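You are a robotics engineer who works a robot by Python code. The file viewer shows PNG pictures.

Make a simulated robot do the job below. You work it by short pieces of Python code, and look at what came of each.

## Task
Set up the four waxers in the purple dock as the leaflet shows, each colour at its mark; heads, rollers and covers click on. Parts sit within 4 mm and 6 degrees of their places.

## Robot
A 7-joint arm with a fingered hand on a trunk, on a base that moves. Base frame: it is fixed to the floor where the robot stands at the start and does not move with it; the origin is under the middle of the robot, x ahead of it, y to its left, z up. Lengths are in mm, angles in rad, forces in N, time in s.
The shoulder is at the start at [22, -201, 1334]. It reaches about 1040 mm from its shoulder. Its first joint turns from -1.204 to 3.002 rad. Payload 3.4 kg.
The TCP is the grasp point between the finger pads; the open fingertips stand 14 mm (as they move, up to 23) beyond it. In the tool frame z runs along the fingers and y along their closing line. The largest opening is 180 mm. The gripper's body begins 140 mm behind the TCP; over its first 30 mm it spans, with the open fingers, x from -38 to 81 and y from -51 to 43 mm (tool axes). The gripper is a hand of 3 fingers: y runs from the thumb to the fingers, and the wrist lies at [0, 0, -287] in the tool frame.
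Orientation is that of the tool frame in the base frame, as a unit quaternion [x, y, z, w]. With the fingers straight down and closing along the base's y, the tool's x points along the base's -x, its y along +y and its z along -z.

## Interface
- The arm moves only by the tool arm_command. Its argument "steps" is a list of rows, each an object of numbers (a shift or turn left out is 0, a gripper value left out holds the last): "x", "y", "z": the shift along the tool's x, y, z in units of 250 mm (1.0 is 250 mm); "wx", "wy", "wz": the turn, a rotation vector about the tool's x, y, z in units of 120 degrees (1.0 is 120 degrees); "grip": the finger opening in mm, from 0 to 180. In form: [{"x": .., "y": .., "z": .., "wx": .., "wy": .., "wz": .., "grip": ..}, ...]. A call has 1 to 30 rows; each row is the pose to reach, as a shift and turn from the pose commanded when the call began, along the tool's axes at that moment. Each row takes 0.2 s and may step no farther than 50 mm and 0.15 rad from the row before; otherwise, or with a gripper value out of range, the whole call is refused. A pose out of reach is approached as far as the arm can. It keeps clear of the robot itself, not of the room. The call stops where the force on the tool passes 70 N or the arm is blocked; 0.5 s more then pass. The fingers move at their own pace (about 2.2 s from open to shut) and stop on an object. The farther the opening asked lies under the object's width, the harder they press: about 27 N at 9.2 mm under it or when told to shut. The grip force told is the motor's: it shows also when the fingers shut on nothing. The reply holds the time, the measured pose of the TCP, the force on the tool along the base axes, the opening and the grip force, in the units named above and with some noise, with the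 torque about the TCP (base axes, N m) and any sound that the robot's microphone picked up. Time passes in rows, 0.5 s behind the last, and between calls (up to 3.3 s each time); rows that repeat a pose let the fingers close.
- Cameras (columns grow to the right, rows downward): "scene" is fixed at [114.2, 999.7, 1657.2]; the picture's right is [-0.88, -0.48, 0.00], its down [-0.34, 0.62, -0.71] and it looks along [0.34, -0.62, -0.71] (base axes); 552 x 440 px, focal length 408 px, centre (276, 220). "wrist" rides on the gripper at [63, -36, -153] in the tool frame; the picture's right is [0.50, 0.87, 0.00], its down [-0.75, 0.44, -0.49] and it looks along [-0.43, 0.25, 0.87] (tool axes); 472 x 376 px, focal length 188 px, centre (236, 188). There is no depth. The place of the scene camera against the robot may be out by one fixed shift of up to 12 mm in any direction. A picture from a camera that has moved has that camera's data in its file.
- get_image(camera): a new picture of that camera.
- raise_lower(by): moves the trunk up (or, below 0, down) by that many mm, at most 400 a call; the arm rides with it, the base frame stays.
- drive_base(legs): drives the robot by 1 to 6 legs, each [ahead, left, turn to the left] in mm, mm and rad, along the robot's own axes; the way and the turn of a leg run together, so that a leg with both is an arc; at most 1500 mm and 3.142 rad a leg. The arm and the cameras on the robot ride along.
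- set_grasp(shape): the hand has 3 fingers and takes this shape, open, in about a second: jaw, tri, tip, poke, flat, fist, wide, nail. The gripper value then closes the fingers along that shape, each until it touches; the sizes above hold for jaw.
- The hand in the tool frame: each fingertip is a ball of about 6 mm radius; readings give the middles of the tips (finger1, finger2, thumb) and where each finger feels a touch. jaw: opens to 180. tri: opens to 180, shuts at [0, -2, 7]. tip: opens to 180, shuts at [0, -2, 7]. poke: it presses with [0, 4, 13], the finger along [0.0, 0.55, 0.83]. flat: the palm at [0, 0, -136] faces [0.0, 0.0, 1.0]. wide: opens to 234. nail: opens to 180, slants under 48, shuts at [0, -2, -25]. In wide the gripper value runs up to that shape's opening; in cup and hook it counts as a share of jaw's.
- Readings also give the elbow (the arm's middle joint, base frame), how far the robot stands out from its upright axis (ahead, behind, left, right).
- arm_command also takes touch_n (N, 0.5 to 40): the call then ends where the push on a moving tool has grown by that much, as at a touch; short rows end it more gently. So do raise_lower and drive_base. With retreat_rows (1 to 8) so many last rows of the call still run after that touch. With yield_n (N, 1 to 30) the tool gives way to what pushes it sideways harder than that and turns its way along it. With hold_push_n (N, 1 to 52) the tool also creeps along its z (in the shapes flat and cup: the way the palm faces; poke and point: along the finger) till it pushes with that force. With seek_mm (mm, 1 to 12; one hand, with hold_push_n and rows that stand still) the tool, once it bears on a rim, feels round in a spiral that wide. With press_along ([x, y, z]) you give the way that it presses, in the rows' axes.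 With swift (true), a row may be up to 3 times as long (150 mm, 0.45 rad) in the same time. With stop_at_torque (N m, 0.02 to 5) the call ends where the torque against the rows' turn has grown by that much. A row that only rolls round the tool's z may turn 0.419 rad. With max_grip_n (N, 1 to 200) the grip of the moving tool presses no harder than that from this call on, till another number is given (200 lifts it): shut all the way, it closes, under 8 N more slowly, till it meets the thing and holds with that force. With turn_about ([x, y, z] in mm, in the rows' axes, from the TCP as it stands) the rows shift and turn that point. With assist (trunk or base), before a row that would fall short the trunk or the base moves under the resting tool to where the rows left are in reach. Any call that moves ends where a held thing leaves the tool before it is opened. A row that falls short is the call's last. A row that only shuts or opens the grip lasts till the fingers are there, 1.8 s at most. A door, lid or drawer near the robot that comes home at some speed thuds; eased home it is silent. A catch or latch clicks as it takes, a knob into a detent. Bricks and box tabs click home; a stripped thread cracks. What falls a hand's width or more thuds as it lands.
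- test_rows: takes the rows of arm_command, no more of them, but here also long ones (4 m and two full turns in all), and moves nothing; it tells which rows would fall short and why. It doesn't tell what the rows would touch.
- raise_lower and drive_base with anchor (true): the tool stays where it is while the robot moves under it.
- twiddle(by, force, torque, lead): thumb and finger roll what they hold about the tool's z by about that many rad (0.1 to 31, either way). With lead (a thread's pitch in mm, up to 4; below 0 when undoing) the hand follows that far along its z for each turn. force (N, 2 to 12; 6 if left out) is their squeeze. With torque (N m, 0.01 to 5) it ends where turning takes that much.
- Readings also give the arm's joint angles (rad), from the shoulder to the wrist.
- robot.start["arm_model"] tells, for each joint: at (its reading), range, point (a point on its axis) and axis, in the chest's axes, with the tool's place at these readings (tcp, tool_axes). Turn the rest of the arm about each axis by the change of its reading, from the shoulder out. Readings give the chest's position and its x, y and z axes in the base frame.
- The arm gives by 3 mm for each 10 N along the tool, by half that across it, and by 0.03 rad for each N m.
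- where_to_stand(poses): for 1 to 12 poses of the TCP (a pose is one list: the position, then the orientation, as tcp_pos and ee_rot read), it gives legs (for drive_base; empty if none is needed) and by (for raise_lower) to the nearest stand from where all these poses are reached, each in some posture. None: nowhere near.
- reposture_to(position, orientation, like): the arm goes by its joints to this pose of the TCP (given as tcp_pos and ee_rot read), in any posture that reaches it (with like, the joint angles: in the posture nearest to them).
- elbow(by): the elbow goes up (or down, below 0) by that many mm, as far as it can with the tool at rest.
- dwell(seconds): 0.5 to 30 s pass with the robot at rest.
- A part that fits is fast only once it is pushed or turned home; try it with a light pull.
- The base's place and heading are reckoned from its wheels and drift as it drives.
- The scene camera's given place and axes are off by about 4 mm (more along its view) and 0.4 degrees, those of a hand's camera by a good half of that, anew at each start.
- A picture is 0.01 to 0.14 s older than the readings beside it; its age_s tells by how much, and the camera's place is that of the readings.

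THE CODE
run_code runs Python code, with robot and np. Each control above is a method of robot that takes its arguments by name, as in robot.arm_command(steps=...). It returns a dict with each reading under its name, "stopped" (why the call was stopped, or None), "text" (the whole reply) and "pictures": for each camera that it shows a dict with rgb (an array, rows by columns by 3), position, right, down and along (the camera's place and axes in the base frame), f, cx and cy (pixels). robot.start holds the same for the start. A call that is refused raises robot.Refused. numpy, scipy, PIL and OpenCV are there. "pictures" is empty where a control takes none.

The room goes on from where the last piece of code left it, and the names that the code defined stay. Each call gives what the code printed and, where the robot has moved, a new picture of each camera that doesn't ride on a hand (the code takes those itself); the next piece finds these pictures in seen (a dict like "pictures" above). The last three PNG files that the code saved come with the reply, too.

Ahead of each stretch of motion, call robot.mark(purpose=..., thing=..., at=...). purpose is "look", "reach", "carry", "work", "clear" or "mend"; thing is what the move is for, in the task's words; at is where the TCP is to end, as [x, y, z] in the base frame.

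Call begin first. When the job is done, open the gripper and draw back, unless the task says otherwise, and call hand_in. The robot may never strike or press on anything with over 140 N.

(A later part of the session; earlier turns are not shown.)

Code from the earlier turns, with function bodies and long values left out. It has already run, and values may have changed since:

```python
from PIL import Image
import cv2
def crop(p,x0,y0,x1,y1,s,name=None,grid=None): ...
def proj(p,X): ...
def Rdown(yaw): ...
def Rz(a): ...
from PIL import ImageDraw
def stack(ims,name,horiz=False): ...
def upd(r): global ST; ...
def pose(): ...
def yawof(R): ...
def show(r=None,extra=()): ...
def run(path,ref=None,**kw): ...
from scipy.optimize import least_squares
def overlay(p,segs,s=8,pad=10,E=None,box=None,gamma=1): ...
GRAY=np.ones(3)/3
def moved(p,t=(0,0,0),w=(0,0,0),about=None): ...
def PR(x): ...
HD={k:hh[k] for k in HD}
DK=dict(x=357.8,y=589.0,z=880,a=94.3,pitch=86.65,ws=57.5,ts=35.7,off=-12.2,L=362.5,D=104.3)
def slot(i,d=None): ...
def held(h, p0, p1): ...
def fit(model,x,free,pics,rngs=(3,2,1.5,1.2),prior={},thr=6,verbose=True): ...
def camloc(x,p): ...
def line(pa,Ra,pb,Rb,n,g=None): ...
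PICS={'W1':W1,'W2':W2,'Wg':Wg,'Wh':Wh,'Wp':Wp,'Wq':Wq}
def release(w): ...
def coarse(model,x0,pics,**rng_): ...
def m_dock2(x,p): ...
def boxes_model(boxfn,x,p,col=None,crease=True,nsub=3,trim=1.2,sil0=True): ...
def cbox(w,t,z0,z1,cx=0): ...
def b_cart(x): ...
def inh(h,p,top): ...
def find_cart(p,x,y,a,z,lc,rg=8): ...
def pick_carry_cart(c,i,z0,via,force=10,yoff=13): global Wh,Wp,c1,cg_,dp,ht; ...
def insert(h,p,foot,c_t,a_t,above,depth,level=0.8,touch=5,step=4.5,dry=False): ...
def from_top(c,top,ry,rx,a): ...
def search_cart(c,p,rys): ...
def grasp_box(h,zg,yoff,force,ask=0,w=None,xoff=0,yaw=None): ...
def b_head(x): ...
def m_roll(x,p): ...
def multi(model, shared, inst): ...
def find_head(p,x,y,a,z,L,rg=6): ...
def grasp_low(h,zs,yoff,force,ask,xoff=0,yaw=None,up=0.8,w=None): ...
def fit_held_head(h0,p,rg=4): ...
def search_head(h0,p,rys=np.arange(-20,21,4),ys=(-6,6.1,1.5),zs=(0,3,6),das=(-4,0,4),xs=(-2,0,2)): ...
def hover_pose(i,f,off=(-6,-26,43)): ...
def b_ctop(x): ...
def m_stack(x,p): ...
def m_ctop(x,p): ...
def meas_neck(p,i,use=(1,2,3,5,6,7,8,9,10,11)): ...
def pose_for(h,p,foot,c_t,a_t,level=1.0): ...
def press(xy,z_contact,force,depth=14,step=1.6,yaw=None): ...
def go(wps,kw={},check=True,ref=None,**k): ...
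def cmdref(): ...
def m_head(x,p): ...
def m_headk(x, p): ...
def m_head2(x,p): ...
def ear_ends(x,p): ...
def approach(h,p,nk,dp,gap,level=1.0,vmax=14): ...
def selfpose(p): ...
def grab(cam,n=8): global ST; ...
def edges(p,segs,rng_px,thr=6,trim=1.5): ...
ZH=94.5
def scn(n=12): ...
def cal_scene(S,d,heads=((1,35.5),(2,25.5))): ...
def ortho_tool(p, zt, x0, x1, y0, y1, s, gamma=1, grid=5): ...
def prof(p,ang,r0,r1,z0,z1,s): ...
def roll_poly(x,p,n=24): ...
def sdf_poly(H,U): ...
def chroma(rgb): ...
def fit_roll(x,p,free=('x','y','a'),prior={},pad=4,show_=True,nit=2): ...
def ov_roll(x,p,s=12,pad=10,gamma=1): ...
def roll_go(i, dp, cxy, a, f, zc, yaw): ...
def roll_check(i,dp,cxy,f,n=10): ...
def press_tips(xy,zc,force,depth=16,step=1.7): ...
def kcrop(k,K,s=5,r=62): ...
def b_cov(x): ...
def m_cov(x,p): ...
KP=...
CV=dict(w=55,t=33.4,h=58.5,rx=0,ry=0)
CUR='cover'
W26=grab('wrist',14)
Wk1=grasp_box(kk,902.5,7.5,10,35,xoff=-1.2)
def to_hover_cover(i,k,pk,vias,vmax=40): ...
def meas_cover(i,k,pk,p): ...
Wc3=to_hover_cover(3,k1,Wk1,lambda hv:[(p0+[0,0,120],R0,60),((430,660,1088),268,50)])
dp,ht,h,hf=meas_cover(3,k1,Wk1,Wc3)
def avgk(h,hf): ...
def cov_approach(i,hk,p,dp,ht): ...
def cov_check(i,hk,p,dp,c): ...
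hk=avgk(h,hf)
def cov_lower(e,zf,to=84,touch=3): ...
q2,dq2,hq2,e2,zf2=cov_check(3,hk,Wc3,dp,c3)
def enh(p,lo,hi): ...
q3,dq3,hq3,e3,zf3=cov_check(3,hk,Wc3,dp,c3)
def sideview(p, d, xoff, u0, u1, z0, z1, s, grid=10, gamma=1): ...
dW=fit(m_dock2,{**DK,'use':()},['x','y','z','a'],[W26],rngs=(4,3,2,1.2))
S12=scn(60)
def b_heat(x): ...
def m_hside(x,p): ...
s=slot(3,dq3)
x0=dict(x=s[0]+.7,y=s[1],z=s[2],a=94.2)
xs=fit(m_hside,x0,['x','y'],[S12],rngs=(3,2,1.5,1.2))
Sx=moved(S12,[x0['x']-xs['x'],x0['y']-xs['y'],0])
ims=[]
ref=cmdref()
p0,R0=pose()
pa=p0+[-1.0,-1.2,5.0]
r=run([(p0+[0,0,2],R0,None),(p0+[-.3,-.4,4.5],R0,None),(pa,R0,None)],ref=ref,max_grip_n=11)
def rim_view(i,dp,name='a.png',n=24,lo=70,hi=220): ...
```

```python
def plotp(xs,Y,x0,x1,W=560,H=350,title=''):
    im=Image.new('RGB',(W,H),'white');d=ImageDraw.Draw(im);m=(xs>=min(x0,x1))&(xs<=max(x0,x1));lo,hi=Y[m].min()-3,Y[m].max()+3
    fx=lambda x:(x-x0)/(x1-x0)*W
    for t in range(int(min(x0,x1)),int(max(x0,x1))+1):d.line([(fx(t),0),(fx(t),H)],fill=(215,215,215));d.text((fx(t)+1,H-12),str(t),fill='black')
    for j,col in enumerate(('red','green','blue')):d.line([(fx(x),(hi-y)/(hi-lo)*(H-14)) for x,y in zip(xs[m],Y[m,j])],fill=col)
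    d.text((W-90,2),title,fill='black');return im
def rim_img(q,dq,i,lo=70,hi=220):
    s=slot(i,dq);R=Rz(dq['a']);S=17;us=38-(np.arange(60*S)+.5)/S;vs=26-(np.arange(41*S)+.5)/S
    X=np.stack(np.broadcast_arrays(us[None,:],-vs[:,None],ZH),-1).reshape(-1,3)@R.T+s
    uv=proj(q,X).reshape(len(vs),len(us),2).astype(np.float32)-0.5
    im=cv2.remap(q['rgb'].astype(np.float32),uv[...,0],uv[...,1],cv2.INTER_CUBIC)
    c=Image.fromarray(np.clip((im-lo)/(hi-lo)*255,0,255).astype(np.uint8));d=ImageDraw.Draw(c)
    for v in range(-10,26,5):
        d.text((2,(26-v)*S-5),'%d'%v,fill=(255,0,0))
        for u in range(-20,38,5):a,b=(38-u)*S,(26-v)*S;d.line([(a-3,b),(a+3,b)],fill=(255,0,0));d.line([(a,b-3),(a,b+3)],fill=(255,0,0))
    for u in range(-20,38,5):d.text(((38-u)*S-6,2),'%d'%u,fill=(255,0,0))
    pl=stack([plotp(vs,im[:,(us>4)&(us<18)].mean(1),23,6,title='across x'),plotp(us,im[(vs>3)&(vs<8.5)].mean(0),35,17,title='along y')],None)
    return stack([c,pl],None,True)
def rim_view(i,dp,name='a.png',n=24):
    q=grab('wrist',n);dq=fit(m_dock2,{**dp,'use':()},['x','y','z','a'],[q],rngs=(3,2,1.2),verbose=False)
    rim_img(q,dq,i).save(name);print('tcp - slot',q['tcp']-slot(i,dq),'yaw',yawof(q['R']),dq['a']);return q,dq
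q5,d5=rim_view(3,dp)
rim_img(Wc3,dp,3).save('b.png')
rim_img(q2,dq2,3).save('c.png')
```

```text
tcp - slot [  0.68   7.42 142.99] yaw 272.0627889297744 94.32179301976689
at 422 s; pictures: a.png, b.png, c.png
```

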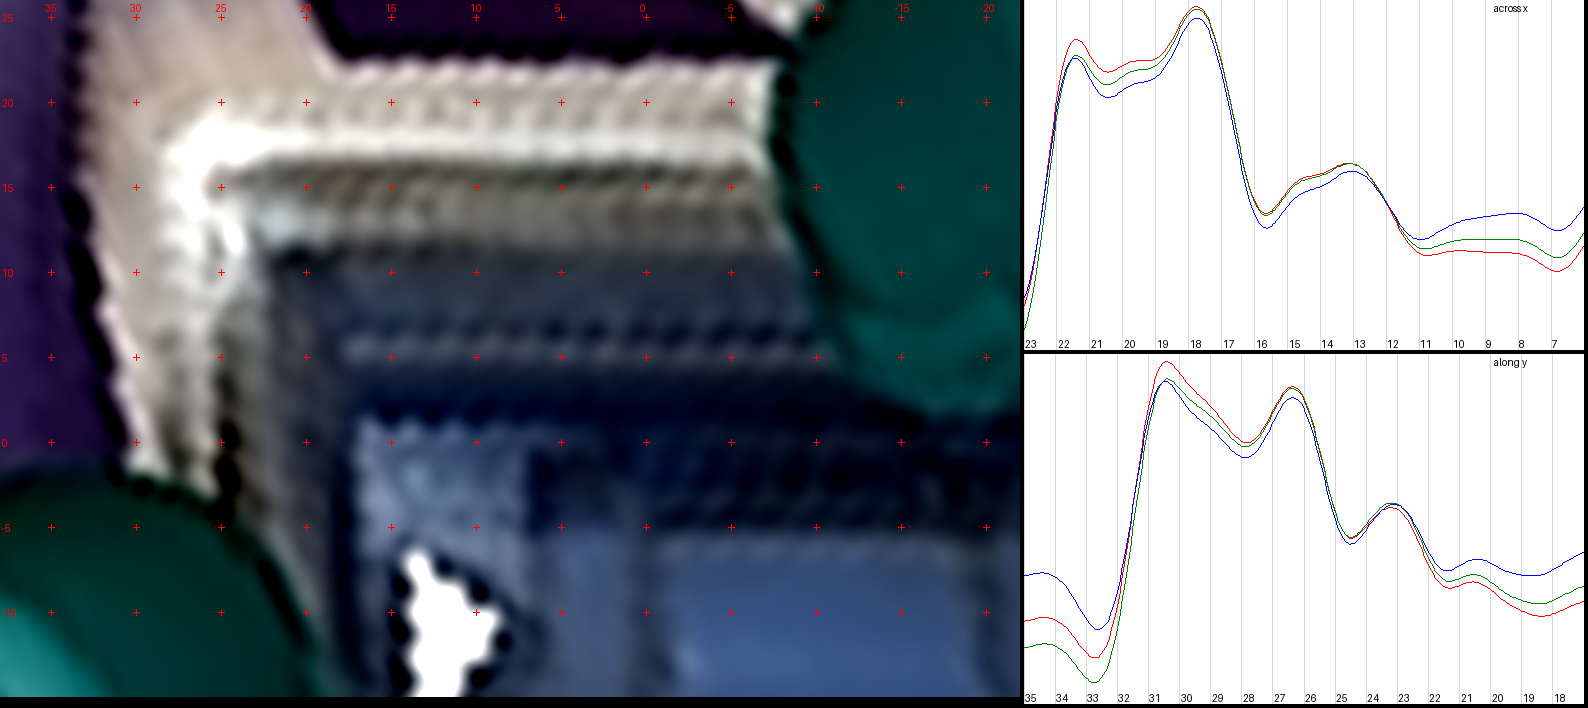

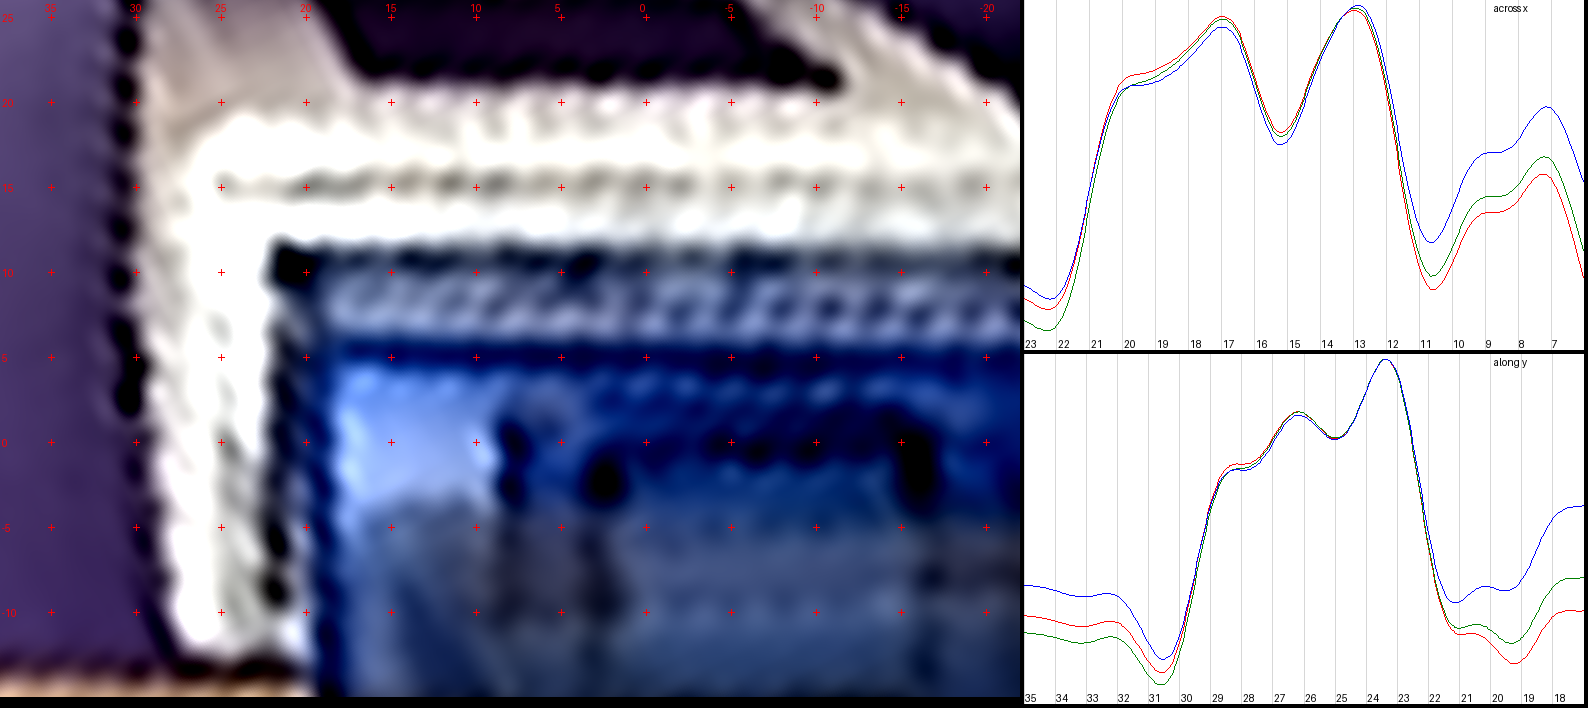

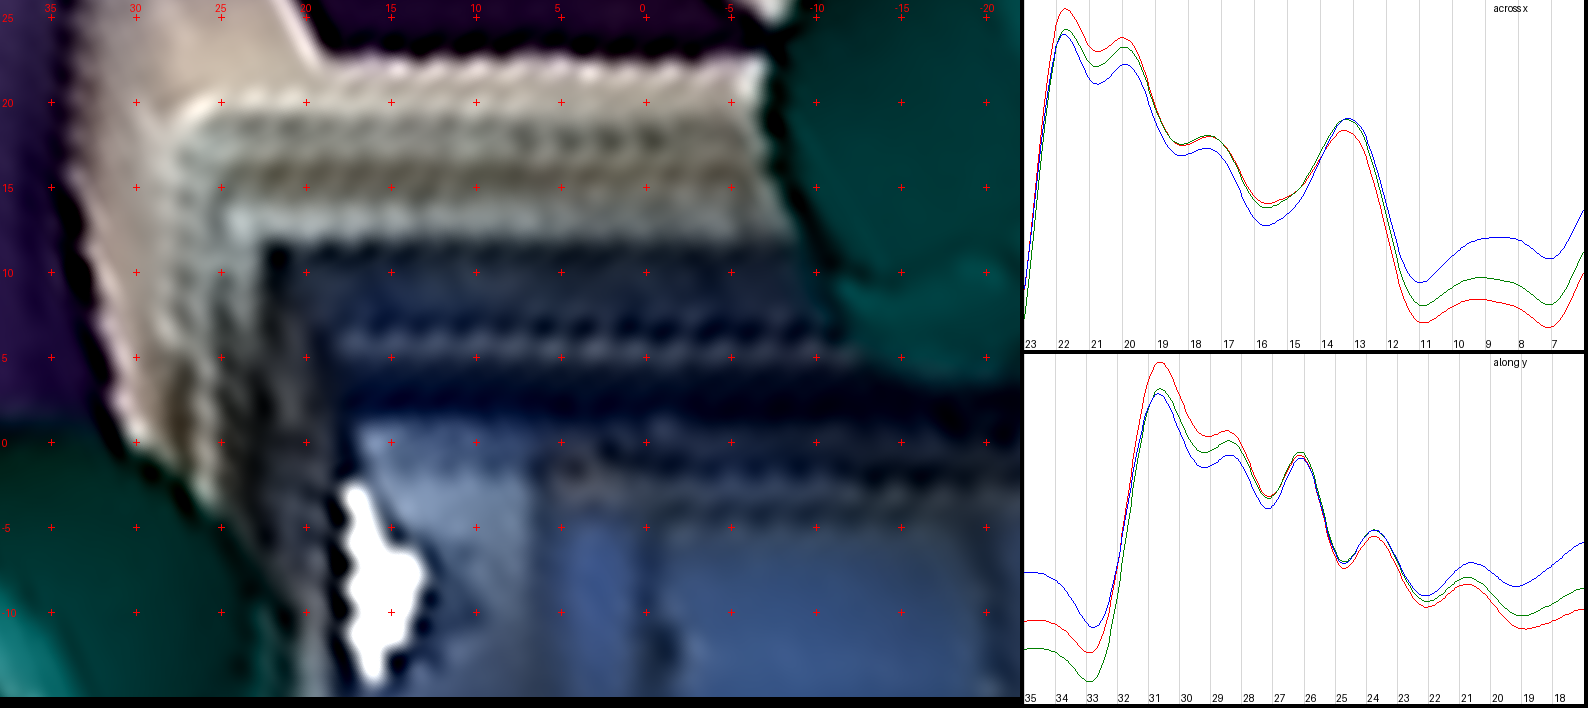

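```python
p0,R0=pose();pa=p0+[1.0,2.4,0.3]
r=run([(pa,R0,None),(pa,R0,None)]+line(pa,R0,pa-[0,0,11],R0,7),touch_n=3);show(r)
q6,d6=rim_view(3,dp)
k6=fit(m_cov,held(hk,Wc3,q6),['x','y','z','rx','ry'],[q6],rngs=(2.5,1.5,1.2,1),prior={'rx':1.5,'ry':1.5,'z':2},thr=3);inh(k6,q6,58.5);print('foot over dock',k6['z']-d6['z'])
```

```text
t 424.0 tcp [ 350.5  723.5 1021.2] yaw 272.1 tilt [ 0.01 -0.57] F [0.1, -0.6, 2.3] w 39.9 gf 10.5 stop stopped in row 8: the force on the tool changed by as much as was asked; the commanded pose now lies on the row's line, as far along as the tool got
   q [1.473, 0.08, -1.428, 0.801, -1.742, 1.602, -0.016] tips [[21.3, 11.4, 6.0], [-20.4, 11.8, 6.4], [-0.4, -22.2, 4.2]]
    touch [[17.8, 11.2, 5.8], [-17.7, 10.4, 6.1], [-0.5, -18.8, 5.5]]
    joints allow a turn about the tool's z of [2.967, -2.967]
    stopped in row 8 the force on the tool changed by as much as was asked; the commanded pose now lies on the row's line, as far along as the tool got
tcp - slot [  0.54   9.88 138.72] yaw 271.9653067156107 94.22631383731934
{'x': 348.19, 'y': 713.57, 'z': 970.26, 'rx': -0.17, 'ry': -1.27} n [61] med res 0.16
foot [-1.86  8.95 50.84] top [-1.97 10.75 -7.63] world foot [348.19 713.57 970.26]
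foot over dock 87.95981907402438
at 424 s; pictures: scene, a.png
```

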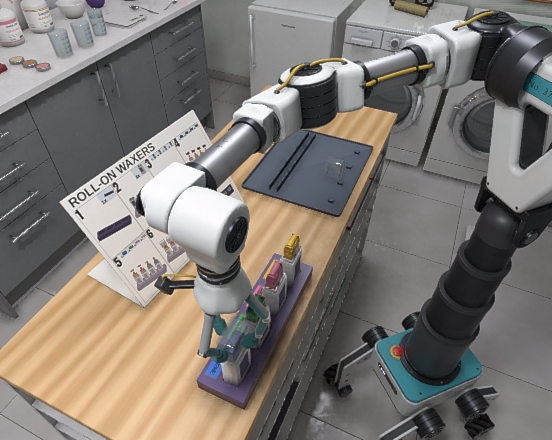

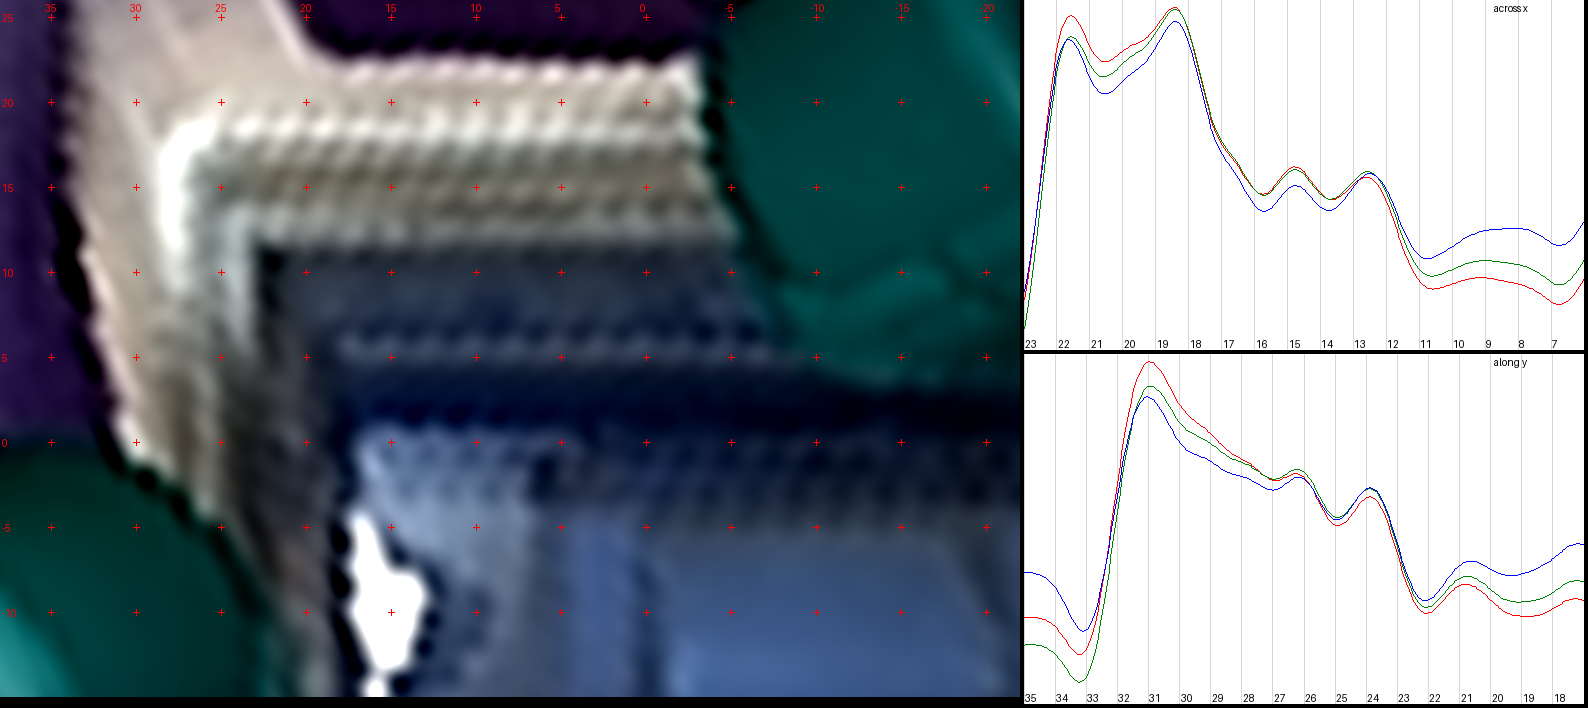

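```python
r=upd(robot.arm_command(steps=[dict(x=0.)]*2,hold_push_n=18,seek_mm=3.5));show(r);print(r['text'][:400])
q7,d7=rim_view(3,dp)
k7=fit(m_cov,held(hk,Wc3,q7),['x','y','z','rx','ry'],[q7],rngs=(2.5,1.5,1.2,1),prior={'rx':1.5,'ry':1.5,'z':2},thr=3);inh(k7,q7,58.5);print('foot over dock',k7['z']-d7['z'])
```

```text
t 434.7 tcp [ 348.2  726.6 1014. ] yaw 272.5 tilt [ 1.4  -1.23] F [0.3, -0.9, 5.8] w 39.8 gf 10.7 stop stopped in row 2: it sank and bears again, or is held from two sides; the commanded pose is now the measured one
   q [1.473, 0.049, -1.449, 0.766, -1.754, 1.6, -0.028] tips [[23.0, 11.0, 6.6], [-20.2, 11.1, 5.9], [0.4, -21.2, 5.3]]
    mean force [0.33, -0.23, 5.34]
    touch [[18.4, 11.0, 7.1], [-17.2, 10.8, 5.6], [-0.4, -19.1, 5.5]]
    joints allow a turn about the tool's z of [2.967, -2.967]
    the tool went since the first touch [-1.3, 3.5, -6.8]
    heard snap
    stopped in row 2 it sank and bears again, or is held from two sides; the commanded pose is now the measured one
time_s: 434.7
tcp_pos: [348.2, 726.6, 1014.0]
ee_rot: [1.0, 0.022, 0.012, 0.011]
force: [0.3, -0.9, 5.8]
mean force: [0.33, -0.23, 5.34]
ft_torque: [-0.05, -0.01, 0.0]
grip_width: 39.8
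gripper_force: 10.7
shape: jaw
fingertips: [[23.0, 11.0, 6.6], [-20.2, 11.1, 5.9], [0.4, -21.2, 5.3]]
touch: [[18.4, 11.0, 7.1], [-17.2, 10.8, 5.6], [-0.4, -19.1, 5.5]]
joint angles: [1.473, 0.049, -1.449, 0.766, -1
tcp - slot [ -0.85  12.62 131.34] yaw 272.50199385377755 94.27655308569696
{'x': 352.04, 'y': 720.08, 'z': 967.25, 'rx': -2.84, 'ry': -1.77} n [51] med res 0.18
foot [ 2.05  6.28 46.43] top [  0.54   9.58 -11.96] world foot [352.04 720.08 967.25]
foot over dock 85.12877417101345
at 435 s; pictures: scene, a.png
```

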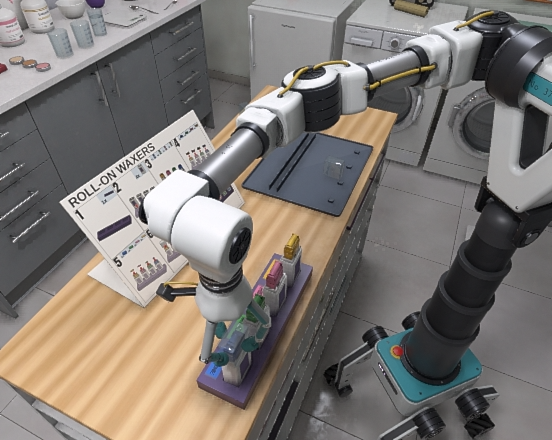

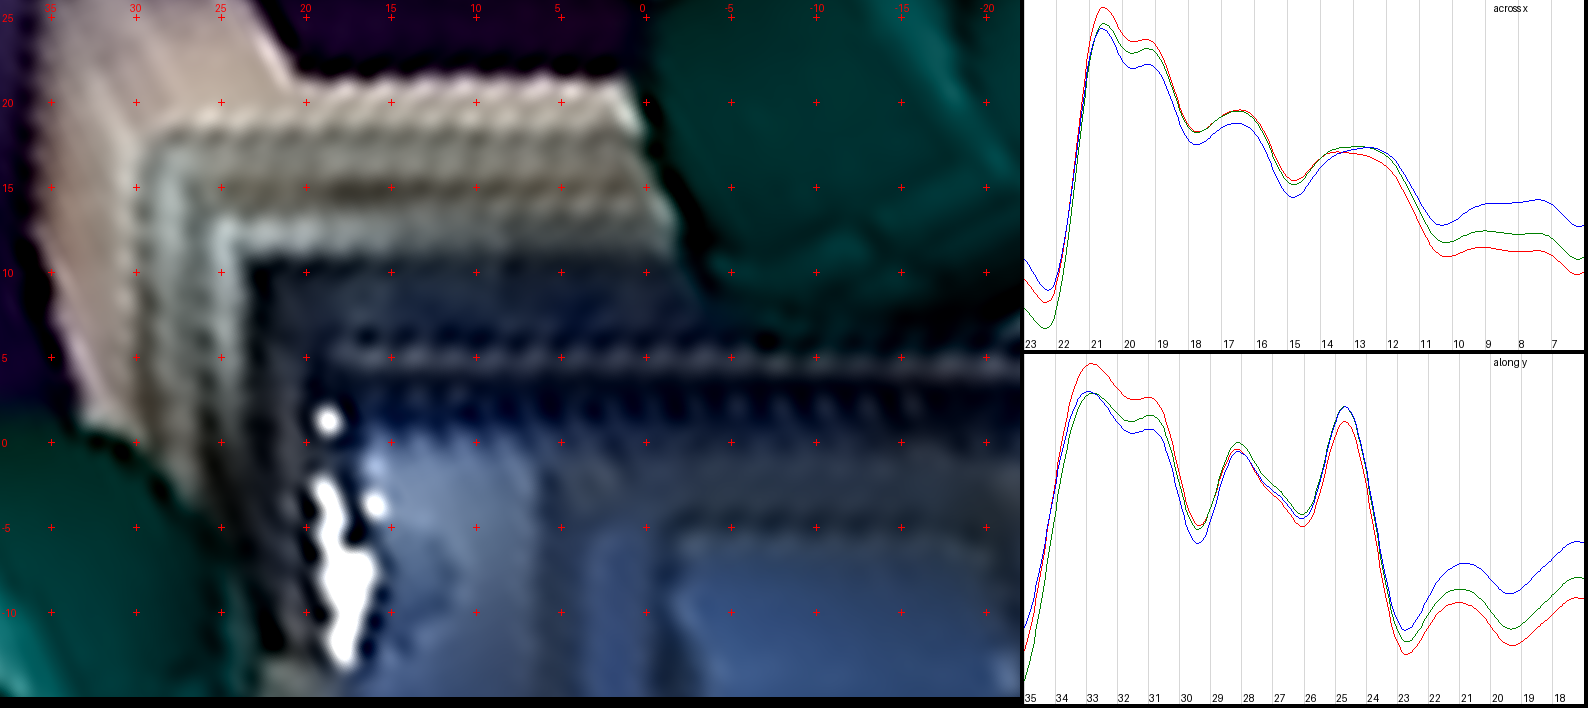

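```python
robot.mark(purpose='work',thing=CUR,at=[348.,725.,1019.])
p0,R0=pose();pa=p0+[0.3,-1.0,7]
r=run([(p0+[0.2,-.5,3.5],R0,None),(pa,R0,None),(pa,R0,None),(pa,R0,None)]);show(r)
q8,d8=rim_view(3,dp,n=10)
```

```text
t 435.6 tcp [ 348.8  725.2 1018.5] yaw 272.5 tilt [ 1.4  -1.23] F [-0.7, 0.2, -2.5] w 39.1 gf 11.3 stop None
   q [1.478, 0.063, -1.447, 0.791, -1.751, 1.607, -0.017] tips [[23.0, 11.0, 6.6], [-22.2, 10.7, 6.4], [-0.2, -22.4, 5.3]]
    mean force [-0.33, -0.39, -2.43]
    touch [[18.0, 10.9, 7.5], [-16.5, 10.7, 6.2], [-0.1, -18.8, 5.5]]
    joints allow a turn about the tool's z of [2.967, -2.967]
tcp - slot [ -0.3   11.07 135.84] yaw 272.5058208881924 94.26693436323521
at 436 s; pictures: scene, a.png
```

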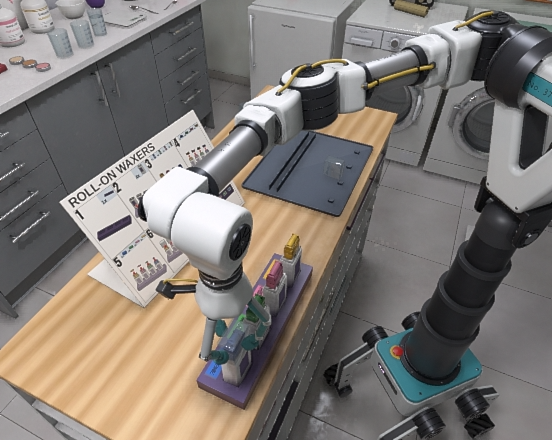

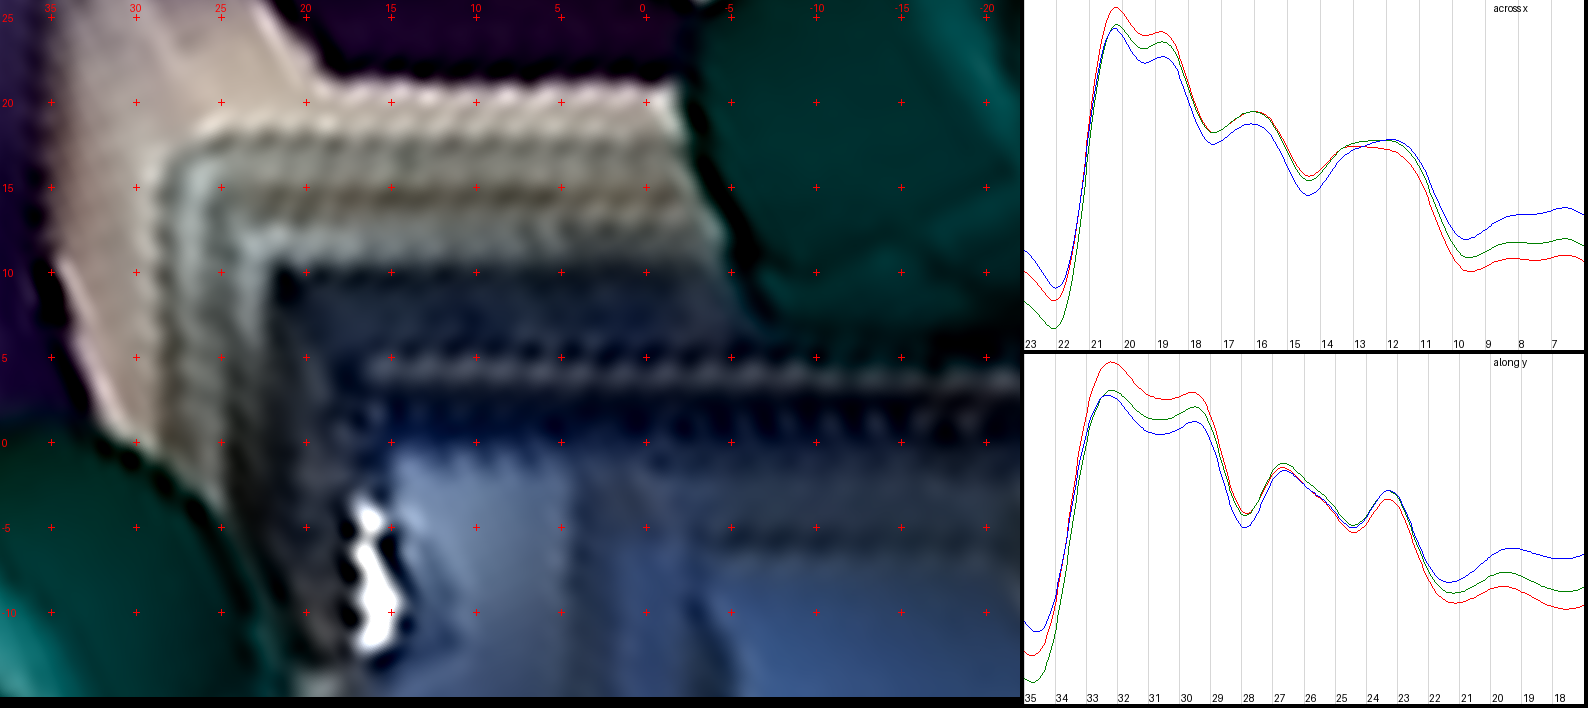

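```python
def set_back_release(w=51):
    p0,R0=pose()
    r=run(line(p0,R0,p0-[0,0,9],R0,4),touch_n=4);show(r)
    release(w)
def reach_cover(K,yaw,vias,vmax=44):
    g=np.array([K['x'],K['y'],K['z']+52.5])-Rdown(yaw)@[-1.2,7.5,0]
    robot.mark(purpose='reach',thing=CUR,at=[float(v) for v in g])
    p0,R0=pose()
    go([(np.r_[p0[:2],1062],R0,16)]+vias+[(g+[0,0,90],yaw,40),(g+[0,0,42],yaw)],grip=54,gspan=(0.3,1),vmax=vmax)
    W=grab('wrist',14)
    k=coarse(m_cov,{**CV,**K},[W],x=(6,2),y=(6,2))
    k=fit(m_cov,k,['x','y','a'],[W],rngs=(3,2,1.5,1.2),thr=3)
    stack([crop(W,130,60,340,250,4,None,20),overlay(W,m_cov(k,W),8,E=k['_E'][0])],'a.png',True)
    return W,k
set_back_release()
W27,kk=reach_cover(KP['K2'],179.3,[((440,580,1062),255,80),((480,170,1010),200,100)])
crop(scn(16),205,300,275,390,9,'b.png',10)
```

```text
t 437.2 tcp [ 350.2  726.5 1013.7] yaw 272.5 tilt [ 1.4  -1.23] F [-0.7, 0.6, 1.0] w 39.5 gf 11.3 stop stopped in row 4: the force on the tool changed by as much as was asked; the commanded pose now lies on the row's line, as far along as the tool got
   q [1.475, 0.058, -1.449, 0.777, -1.752, 1.6, -0.024] tips [[23.0, 11.0, 6.6], [-22.2, 10.7, 6.4], [-0.2, -22.4, 5.3]]
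    touch [[18.0, 11.5, 6.6], [-17.0, 10.8, 6.1], [-0.3, -17.9, 6.0]]
    joints allow a turn about the tool's z of [2.967, -2.967]
    stopped in row 4 the force on the tool changed by as much as was asked; the commanded pose now lies on the row's line, as far along as the tool got
t 444.1 tcp [454.1   5.8 947.9] yaw 179.4 tilt [-0.08  0.08] F [-0.3, 0.3, -0.3] w 54.5 gf 0.0 stop None
   q [1.189, 2.114, -1.682, 2.208, -1.682, 1.096, 1.0] tips [[29.1, 15.6, 7.0], [-29.1, 15.9, 6.8], [-0.3, -33.7, 6.5]]
    joints allow a turn about the tool's z of [1.92, -4.014]
{'x': 450.76, 'y': 5.15, 'a': 180.17} n [47] med res 0.14
at 444 s; pictures: scene, a.png, b.png
```

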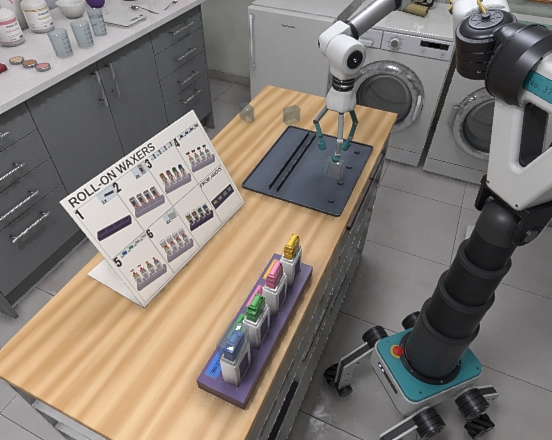

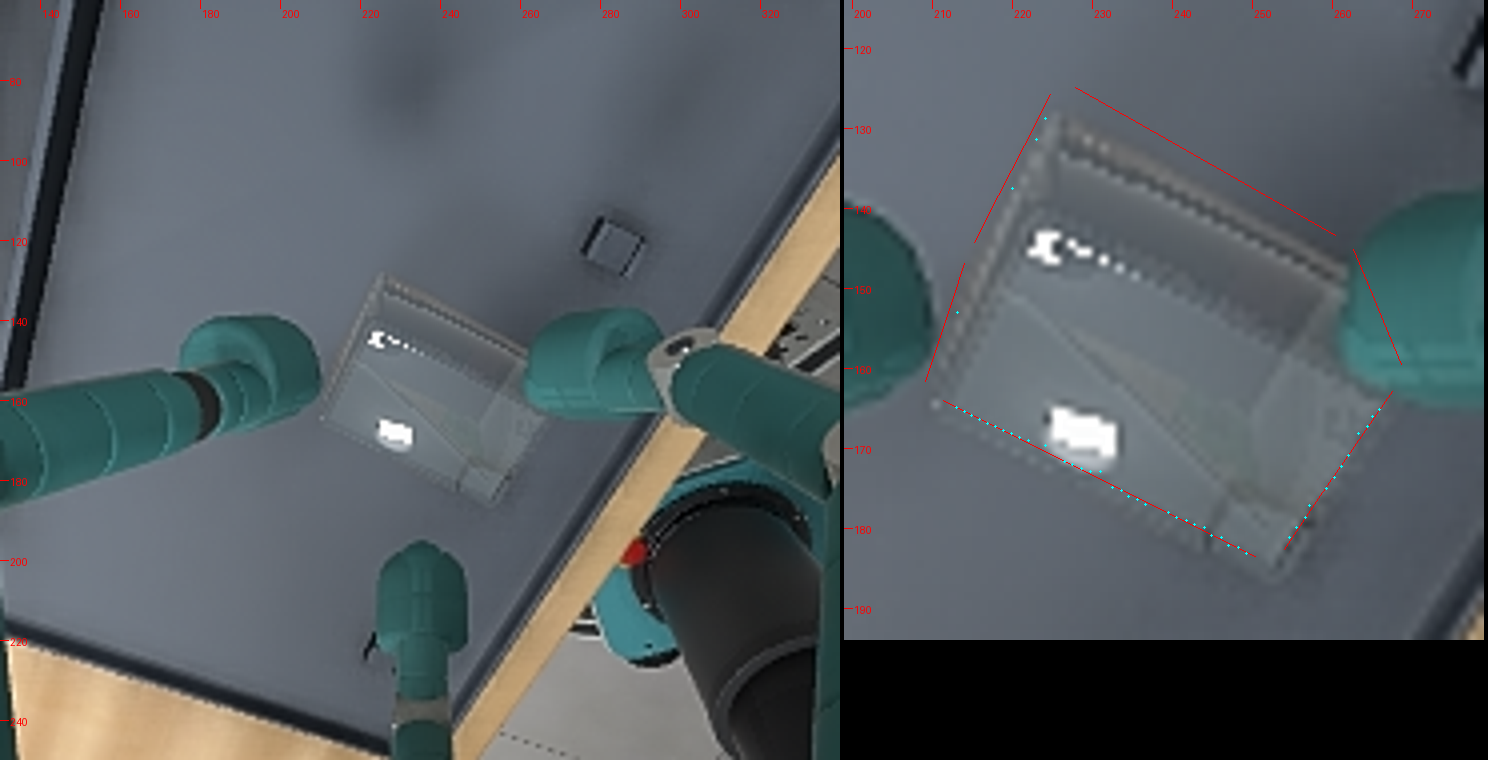

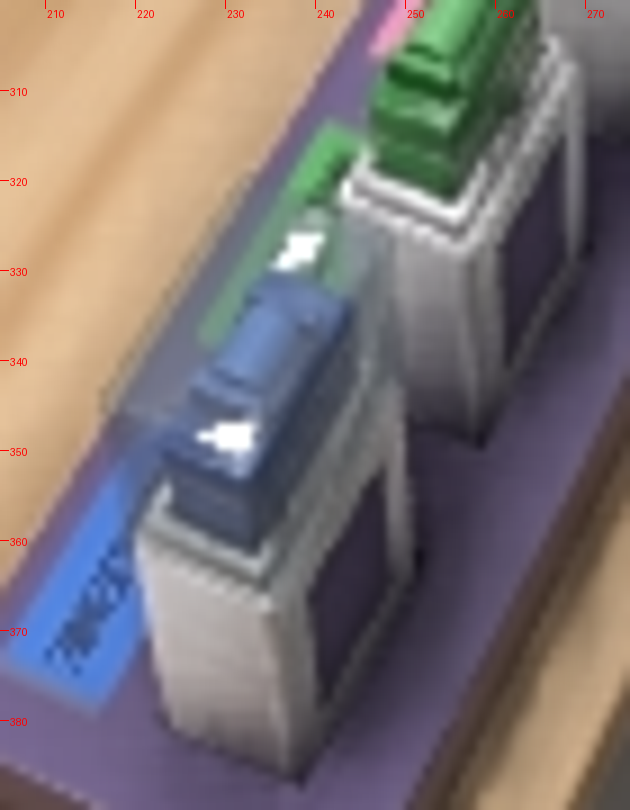

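```python
def cov_from_corners(p,k0,pts):
    # pts: (sign along, sign across, top?, u, v)
    def res(v):
        k={**k0,'x':v[0],'y':v[1],'a':v[2]};c,R=PR(k)
        return np.concatenate([proj(p,c+R@[a*k['w']/2,b*k['t']/2,t*k['h']])-[u,w] for a,b,t,u,w in pts])
    s=least_squares(res,[k0['x'],k0['y'],k0['a']]);print(s.x,s.fun);return {**k0,'x':s.x[0],'y':s.x[1],'a':s.x[2]}
k2=cov_from_corners(W27,kk,[(-1,-1,0,225.2,127.2),(-1,1,1,209.2,165.2),(1,1,1,252.8,186.8)])
overlay(W27,m_cov(k2,W27),8).save('a.png')
```

```text
[454.82  28.   148.38] [-18.7   19.69  16.72 -16.45  -2.68   2.36]
at 444 s; pictures: a.png
```

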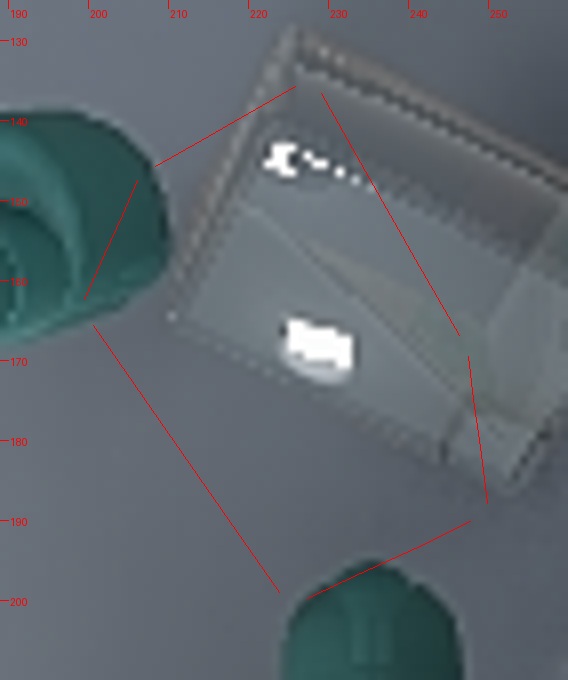

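```python
k2=cov_from_corners(W27,kk,[(-1,1,0,225.2,127.2),(-1,-1,1,209.2,165.2),(1,-1,1,252.8,186.8)])
overlay(W27,m_cov(k2,W27),8).save('a.png')
```

```text
[449.37   7.93 181.05] [ 0.27 -0.76 -0.21  0.66 -0.03  0.08]
at 444 s; pictures: a.png
```

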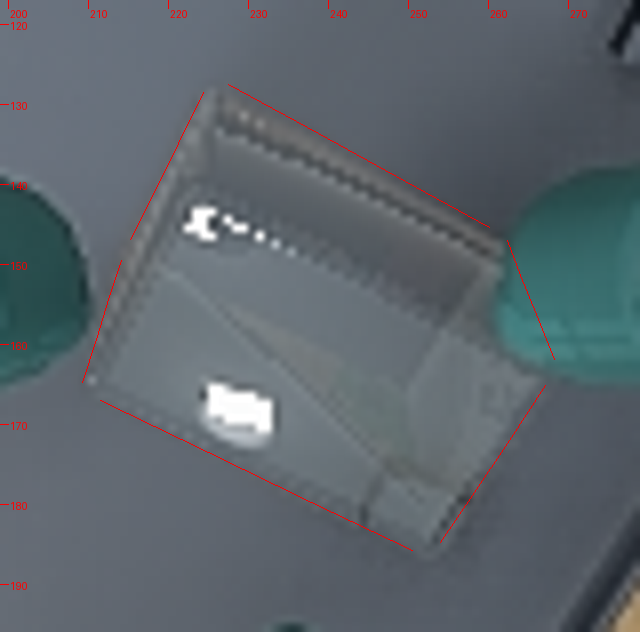

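```python
CV.update(w=55.2,t=32.7)
k2.update(CV);k2['a']=180.5
Wk2=grasp_box(k2,907.5,7.5,10,35,xoff=-1.2);PICS['Wk2']=Wk2
k2g=fit(m_cov,k2,['x','y','a'],[Wk2],rngs=(2,1.5,1.2),thr=3);inh(k2g,Wk2,58.5)
stack([overlay(Wk2,m_cov(k2g,Wk2),8,E=k2g['_E'][0]),ortho_tool(Wk2,Wk2['tcp'][2]-913,-25,30,-30,45,10,.7)],'a.png',True)
```

```text
t 445.4 tcp [458.6   9.5 906.5] yaw 180.3 tilt [-0.08  0.24] F [0.2, 0.3, 0.4] w 54.5 gf 0.1 stop None
   q [1.194, 2.035, -1.792, 2.152, -1.754, 1.007, 1.021] tips [[29.1, 15.6, 7.0], [-29.1, 15.9, 6.8], [-0.3, -33.7, 6.5]]
    joints allow a turn about the tool's z of [2.094, -4.014]
t 446.8 tcp [458.4   9.4 906.4] yaw 180.3 tilt [-0.08  0.24] F [-0.7, 0.2, -0.3] w 39.9 gf 10.0 stop None
   q [1.194, 2.035, -1.792, 2.152, -1.754, 1.007, 1.021] tips [[22.4, 12.4, 5.4], [-21.2, 11.8, 6.9], [-0.9, -24.1, 5.7]]
    mean force [-0.03, 0.0, 0.09]
    touch [[18.1, 11.8, 6.1], [-16.9, 11.9, 6.6], [0.3, -18.5, 5.4]]
    joints allow a turn about the tool's z of [2.094, -4.014]
{'x': 448.27, 'y': 7.75, 'a': 180.5} n [68] med res 0.24
foot [-0.28  9.44 51.4 ] top [-0.43  9.57 -7.1 ] world foot [448.27   7.75 854.5 ]
at 447 s; pictures: scene, a.png
```

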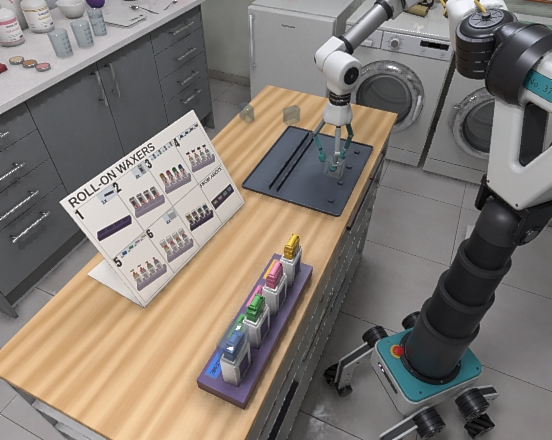

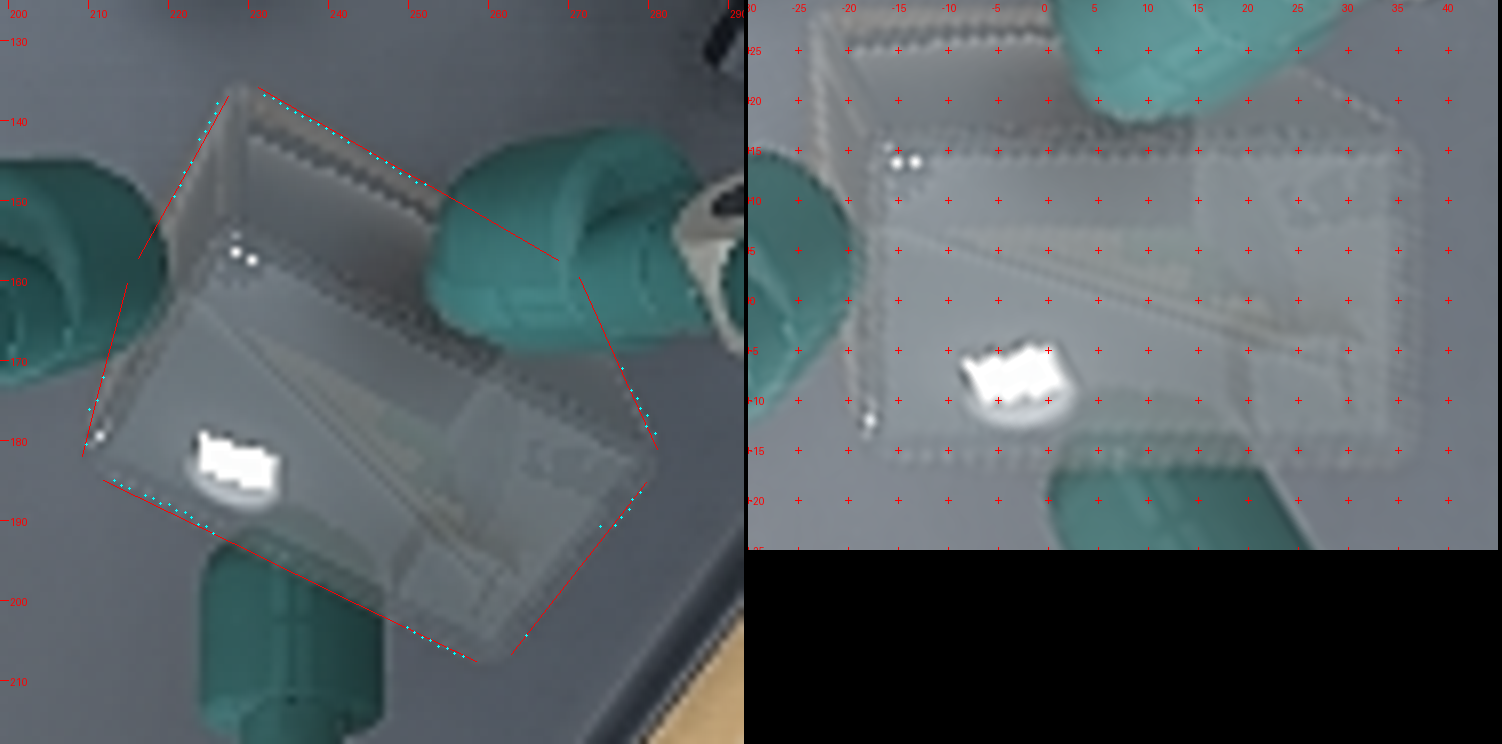

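```python
p0,R0=pose()
Wc2=to_hover_cover(2,k2g,Wk2,lambda hv:[(p0+[4,8,110],184,60),((470,280,1075),235,100),((420,540,1090),268,60)],vmax=44);PICS['Wc2']=Wc2
dp,ht,h,hf=meas_cover(2,k2g,Wk2,Wc2)
rim_img(Wc2,dp,2).save('b.png')
```

```text
t 452.1 tcp [ 351.3  631.  1080.9] yaw 274.1 tilt [-0.12  0.22] F [0.0, -0.1, -0.2] w 38.8 gf 10.0 stop None
   q [1.475, 0.347, -1.321, 1.288, -1.726, 1.749, 0.152] tips [[20.3, 12.7, 6.3], [-20.5, 12.6, 7.2], [0.5, -21.5, 6.0]]
    touch [[17.5, 13.3, 6.9], [-16.5, 13.4, 6.4], [0.0, -18.3, 5.0]]
    joints allow a turn about the tool's z of [2.967, -3.142]
{'x': 358.32, 'y': 584.83, 'z': 882.45, 'a': 94.15} n [605] med res 0.09
{'x': 356.16, 'y': 627.74, 'a': 94.12} n [115] med res 0.16
slot [355.18 628.04 882.45]
{'x': 350.6, 'y': 620.18, 'a': 274.03, 'rx': -0.34, 'ry': 0.97} n [69] med res 0.21
foot [-0.28  9.44 51.4 ] top [-0.43  9.57 -7.1 ] world foot [ 350.96  620.38 1029.5 ]
foot [-0.65  9.61 51.4 ] top [-0.4  10.41 -7.09] world foot [ 350.6   620.18 1029.5 ]
at 452 s; pictures: scene, a.png, b.png
```

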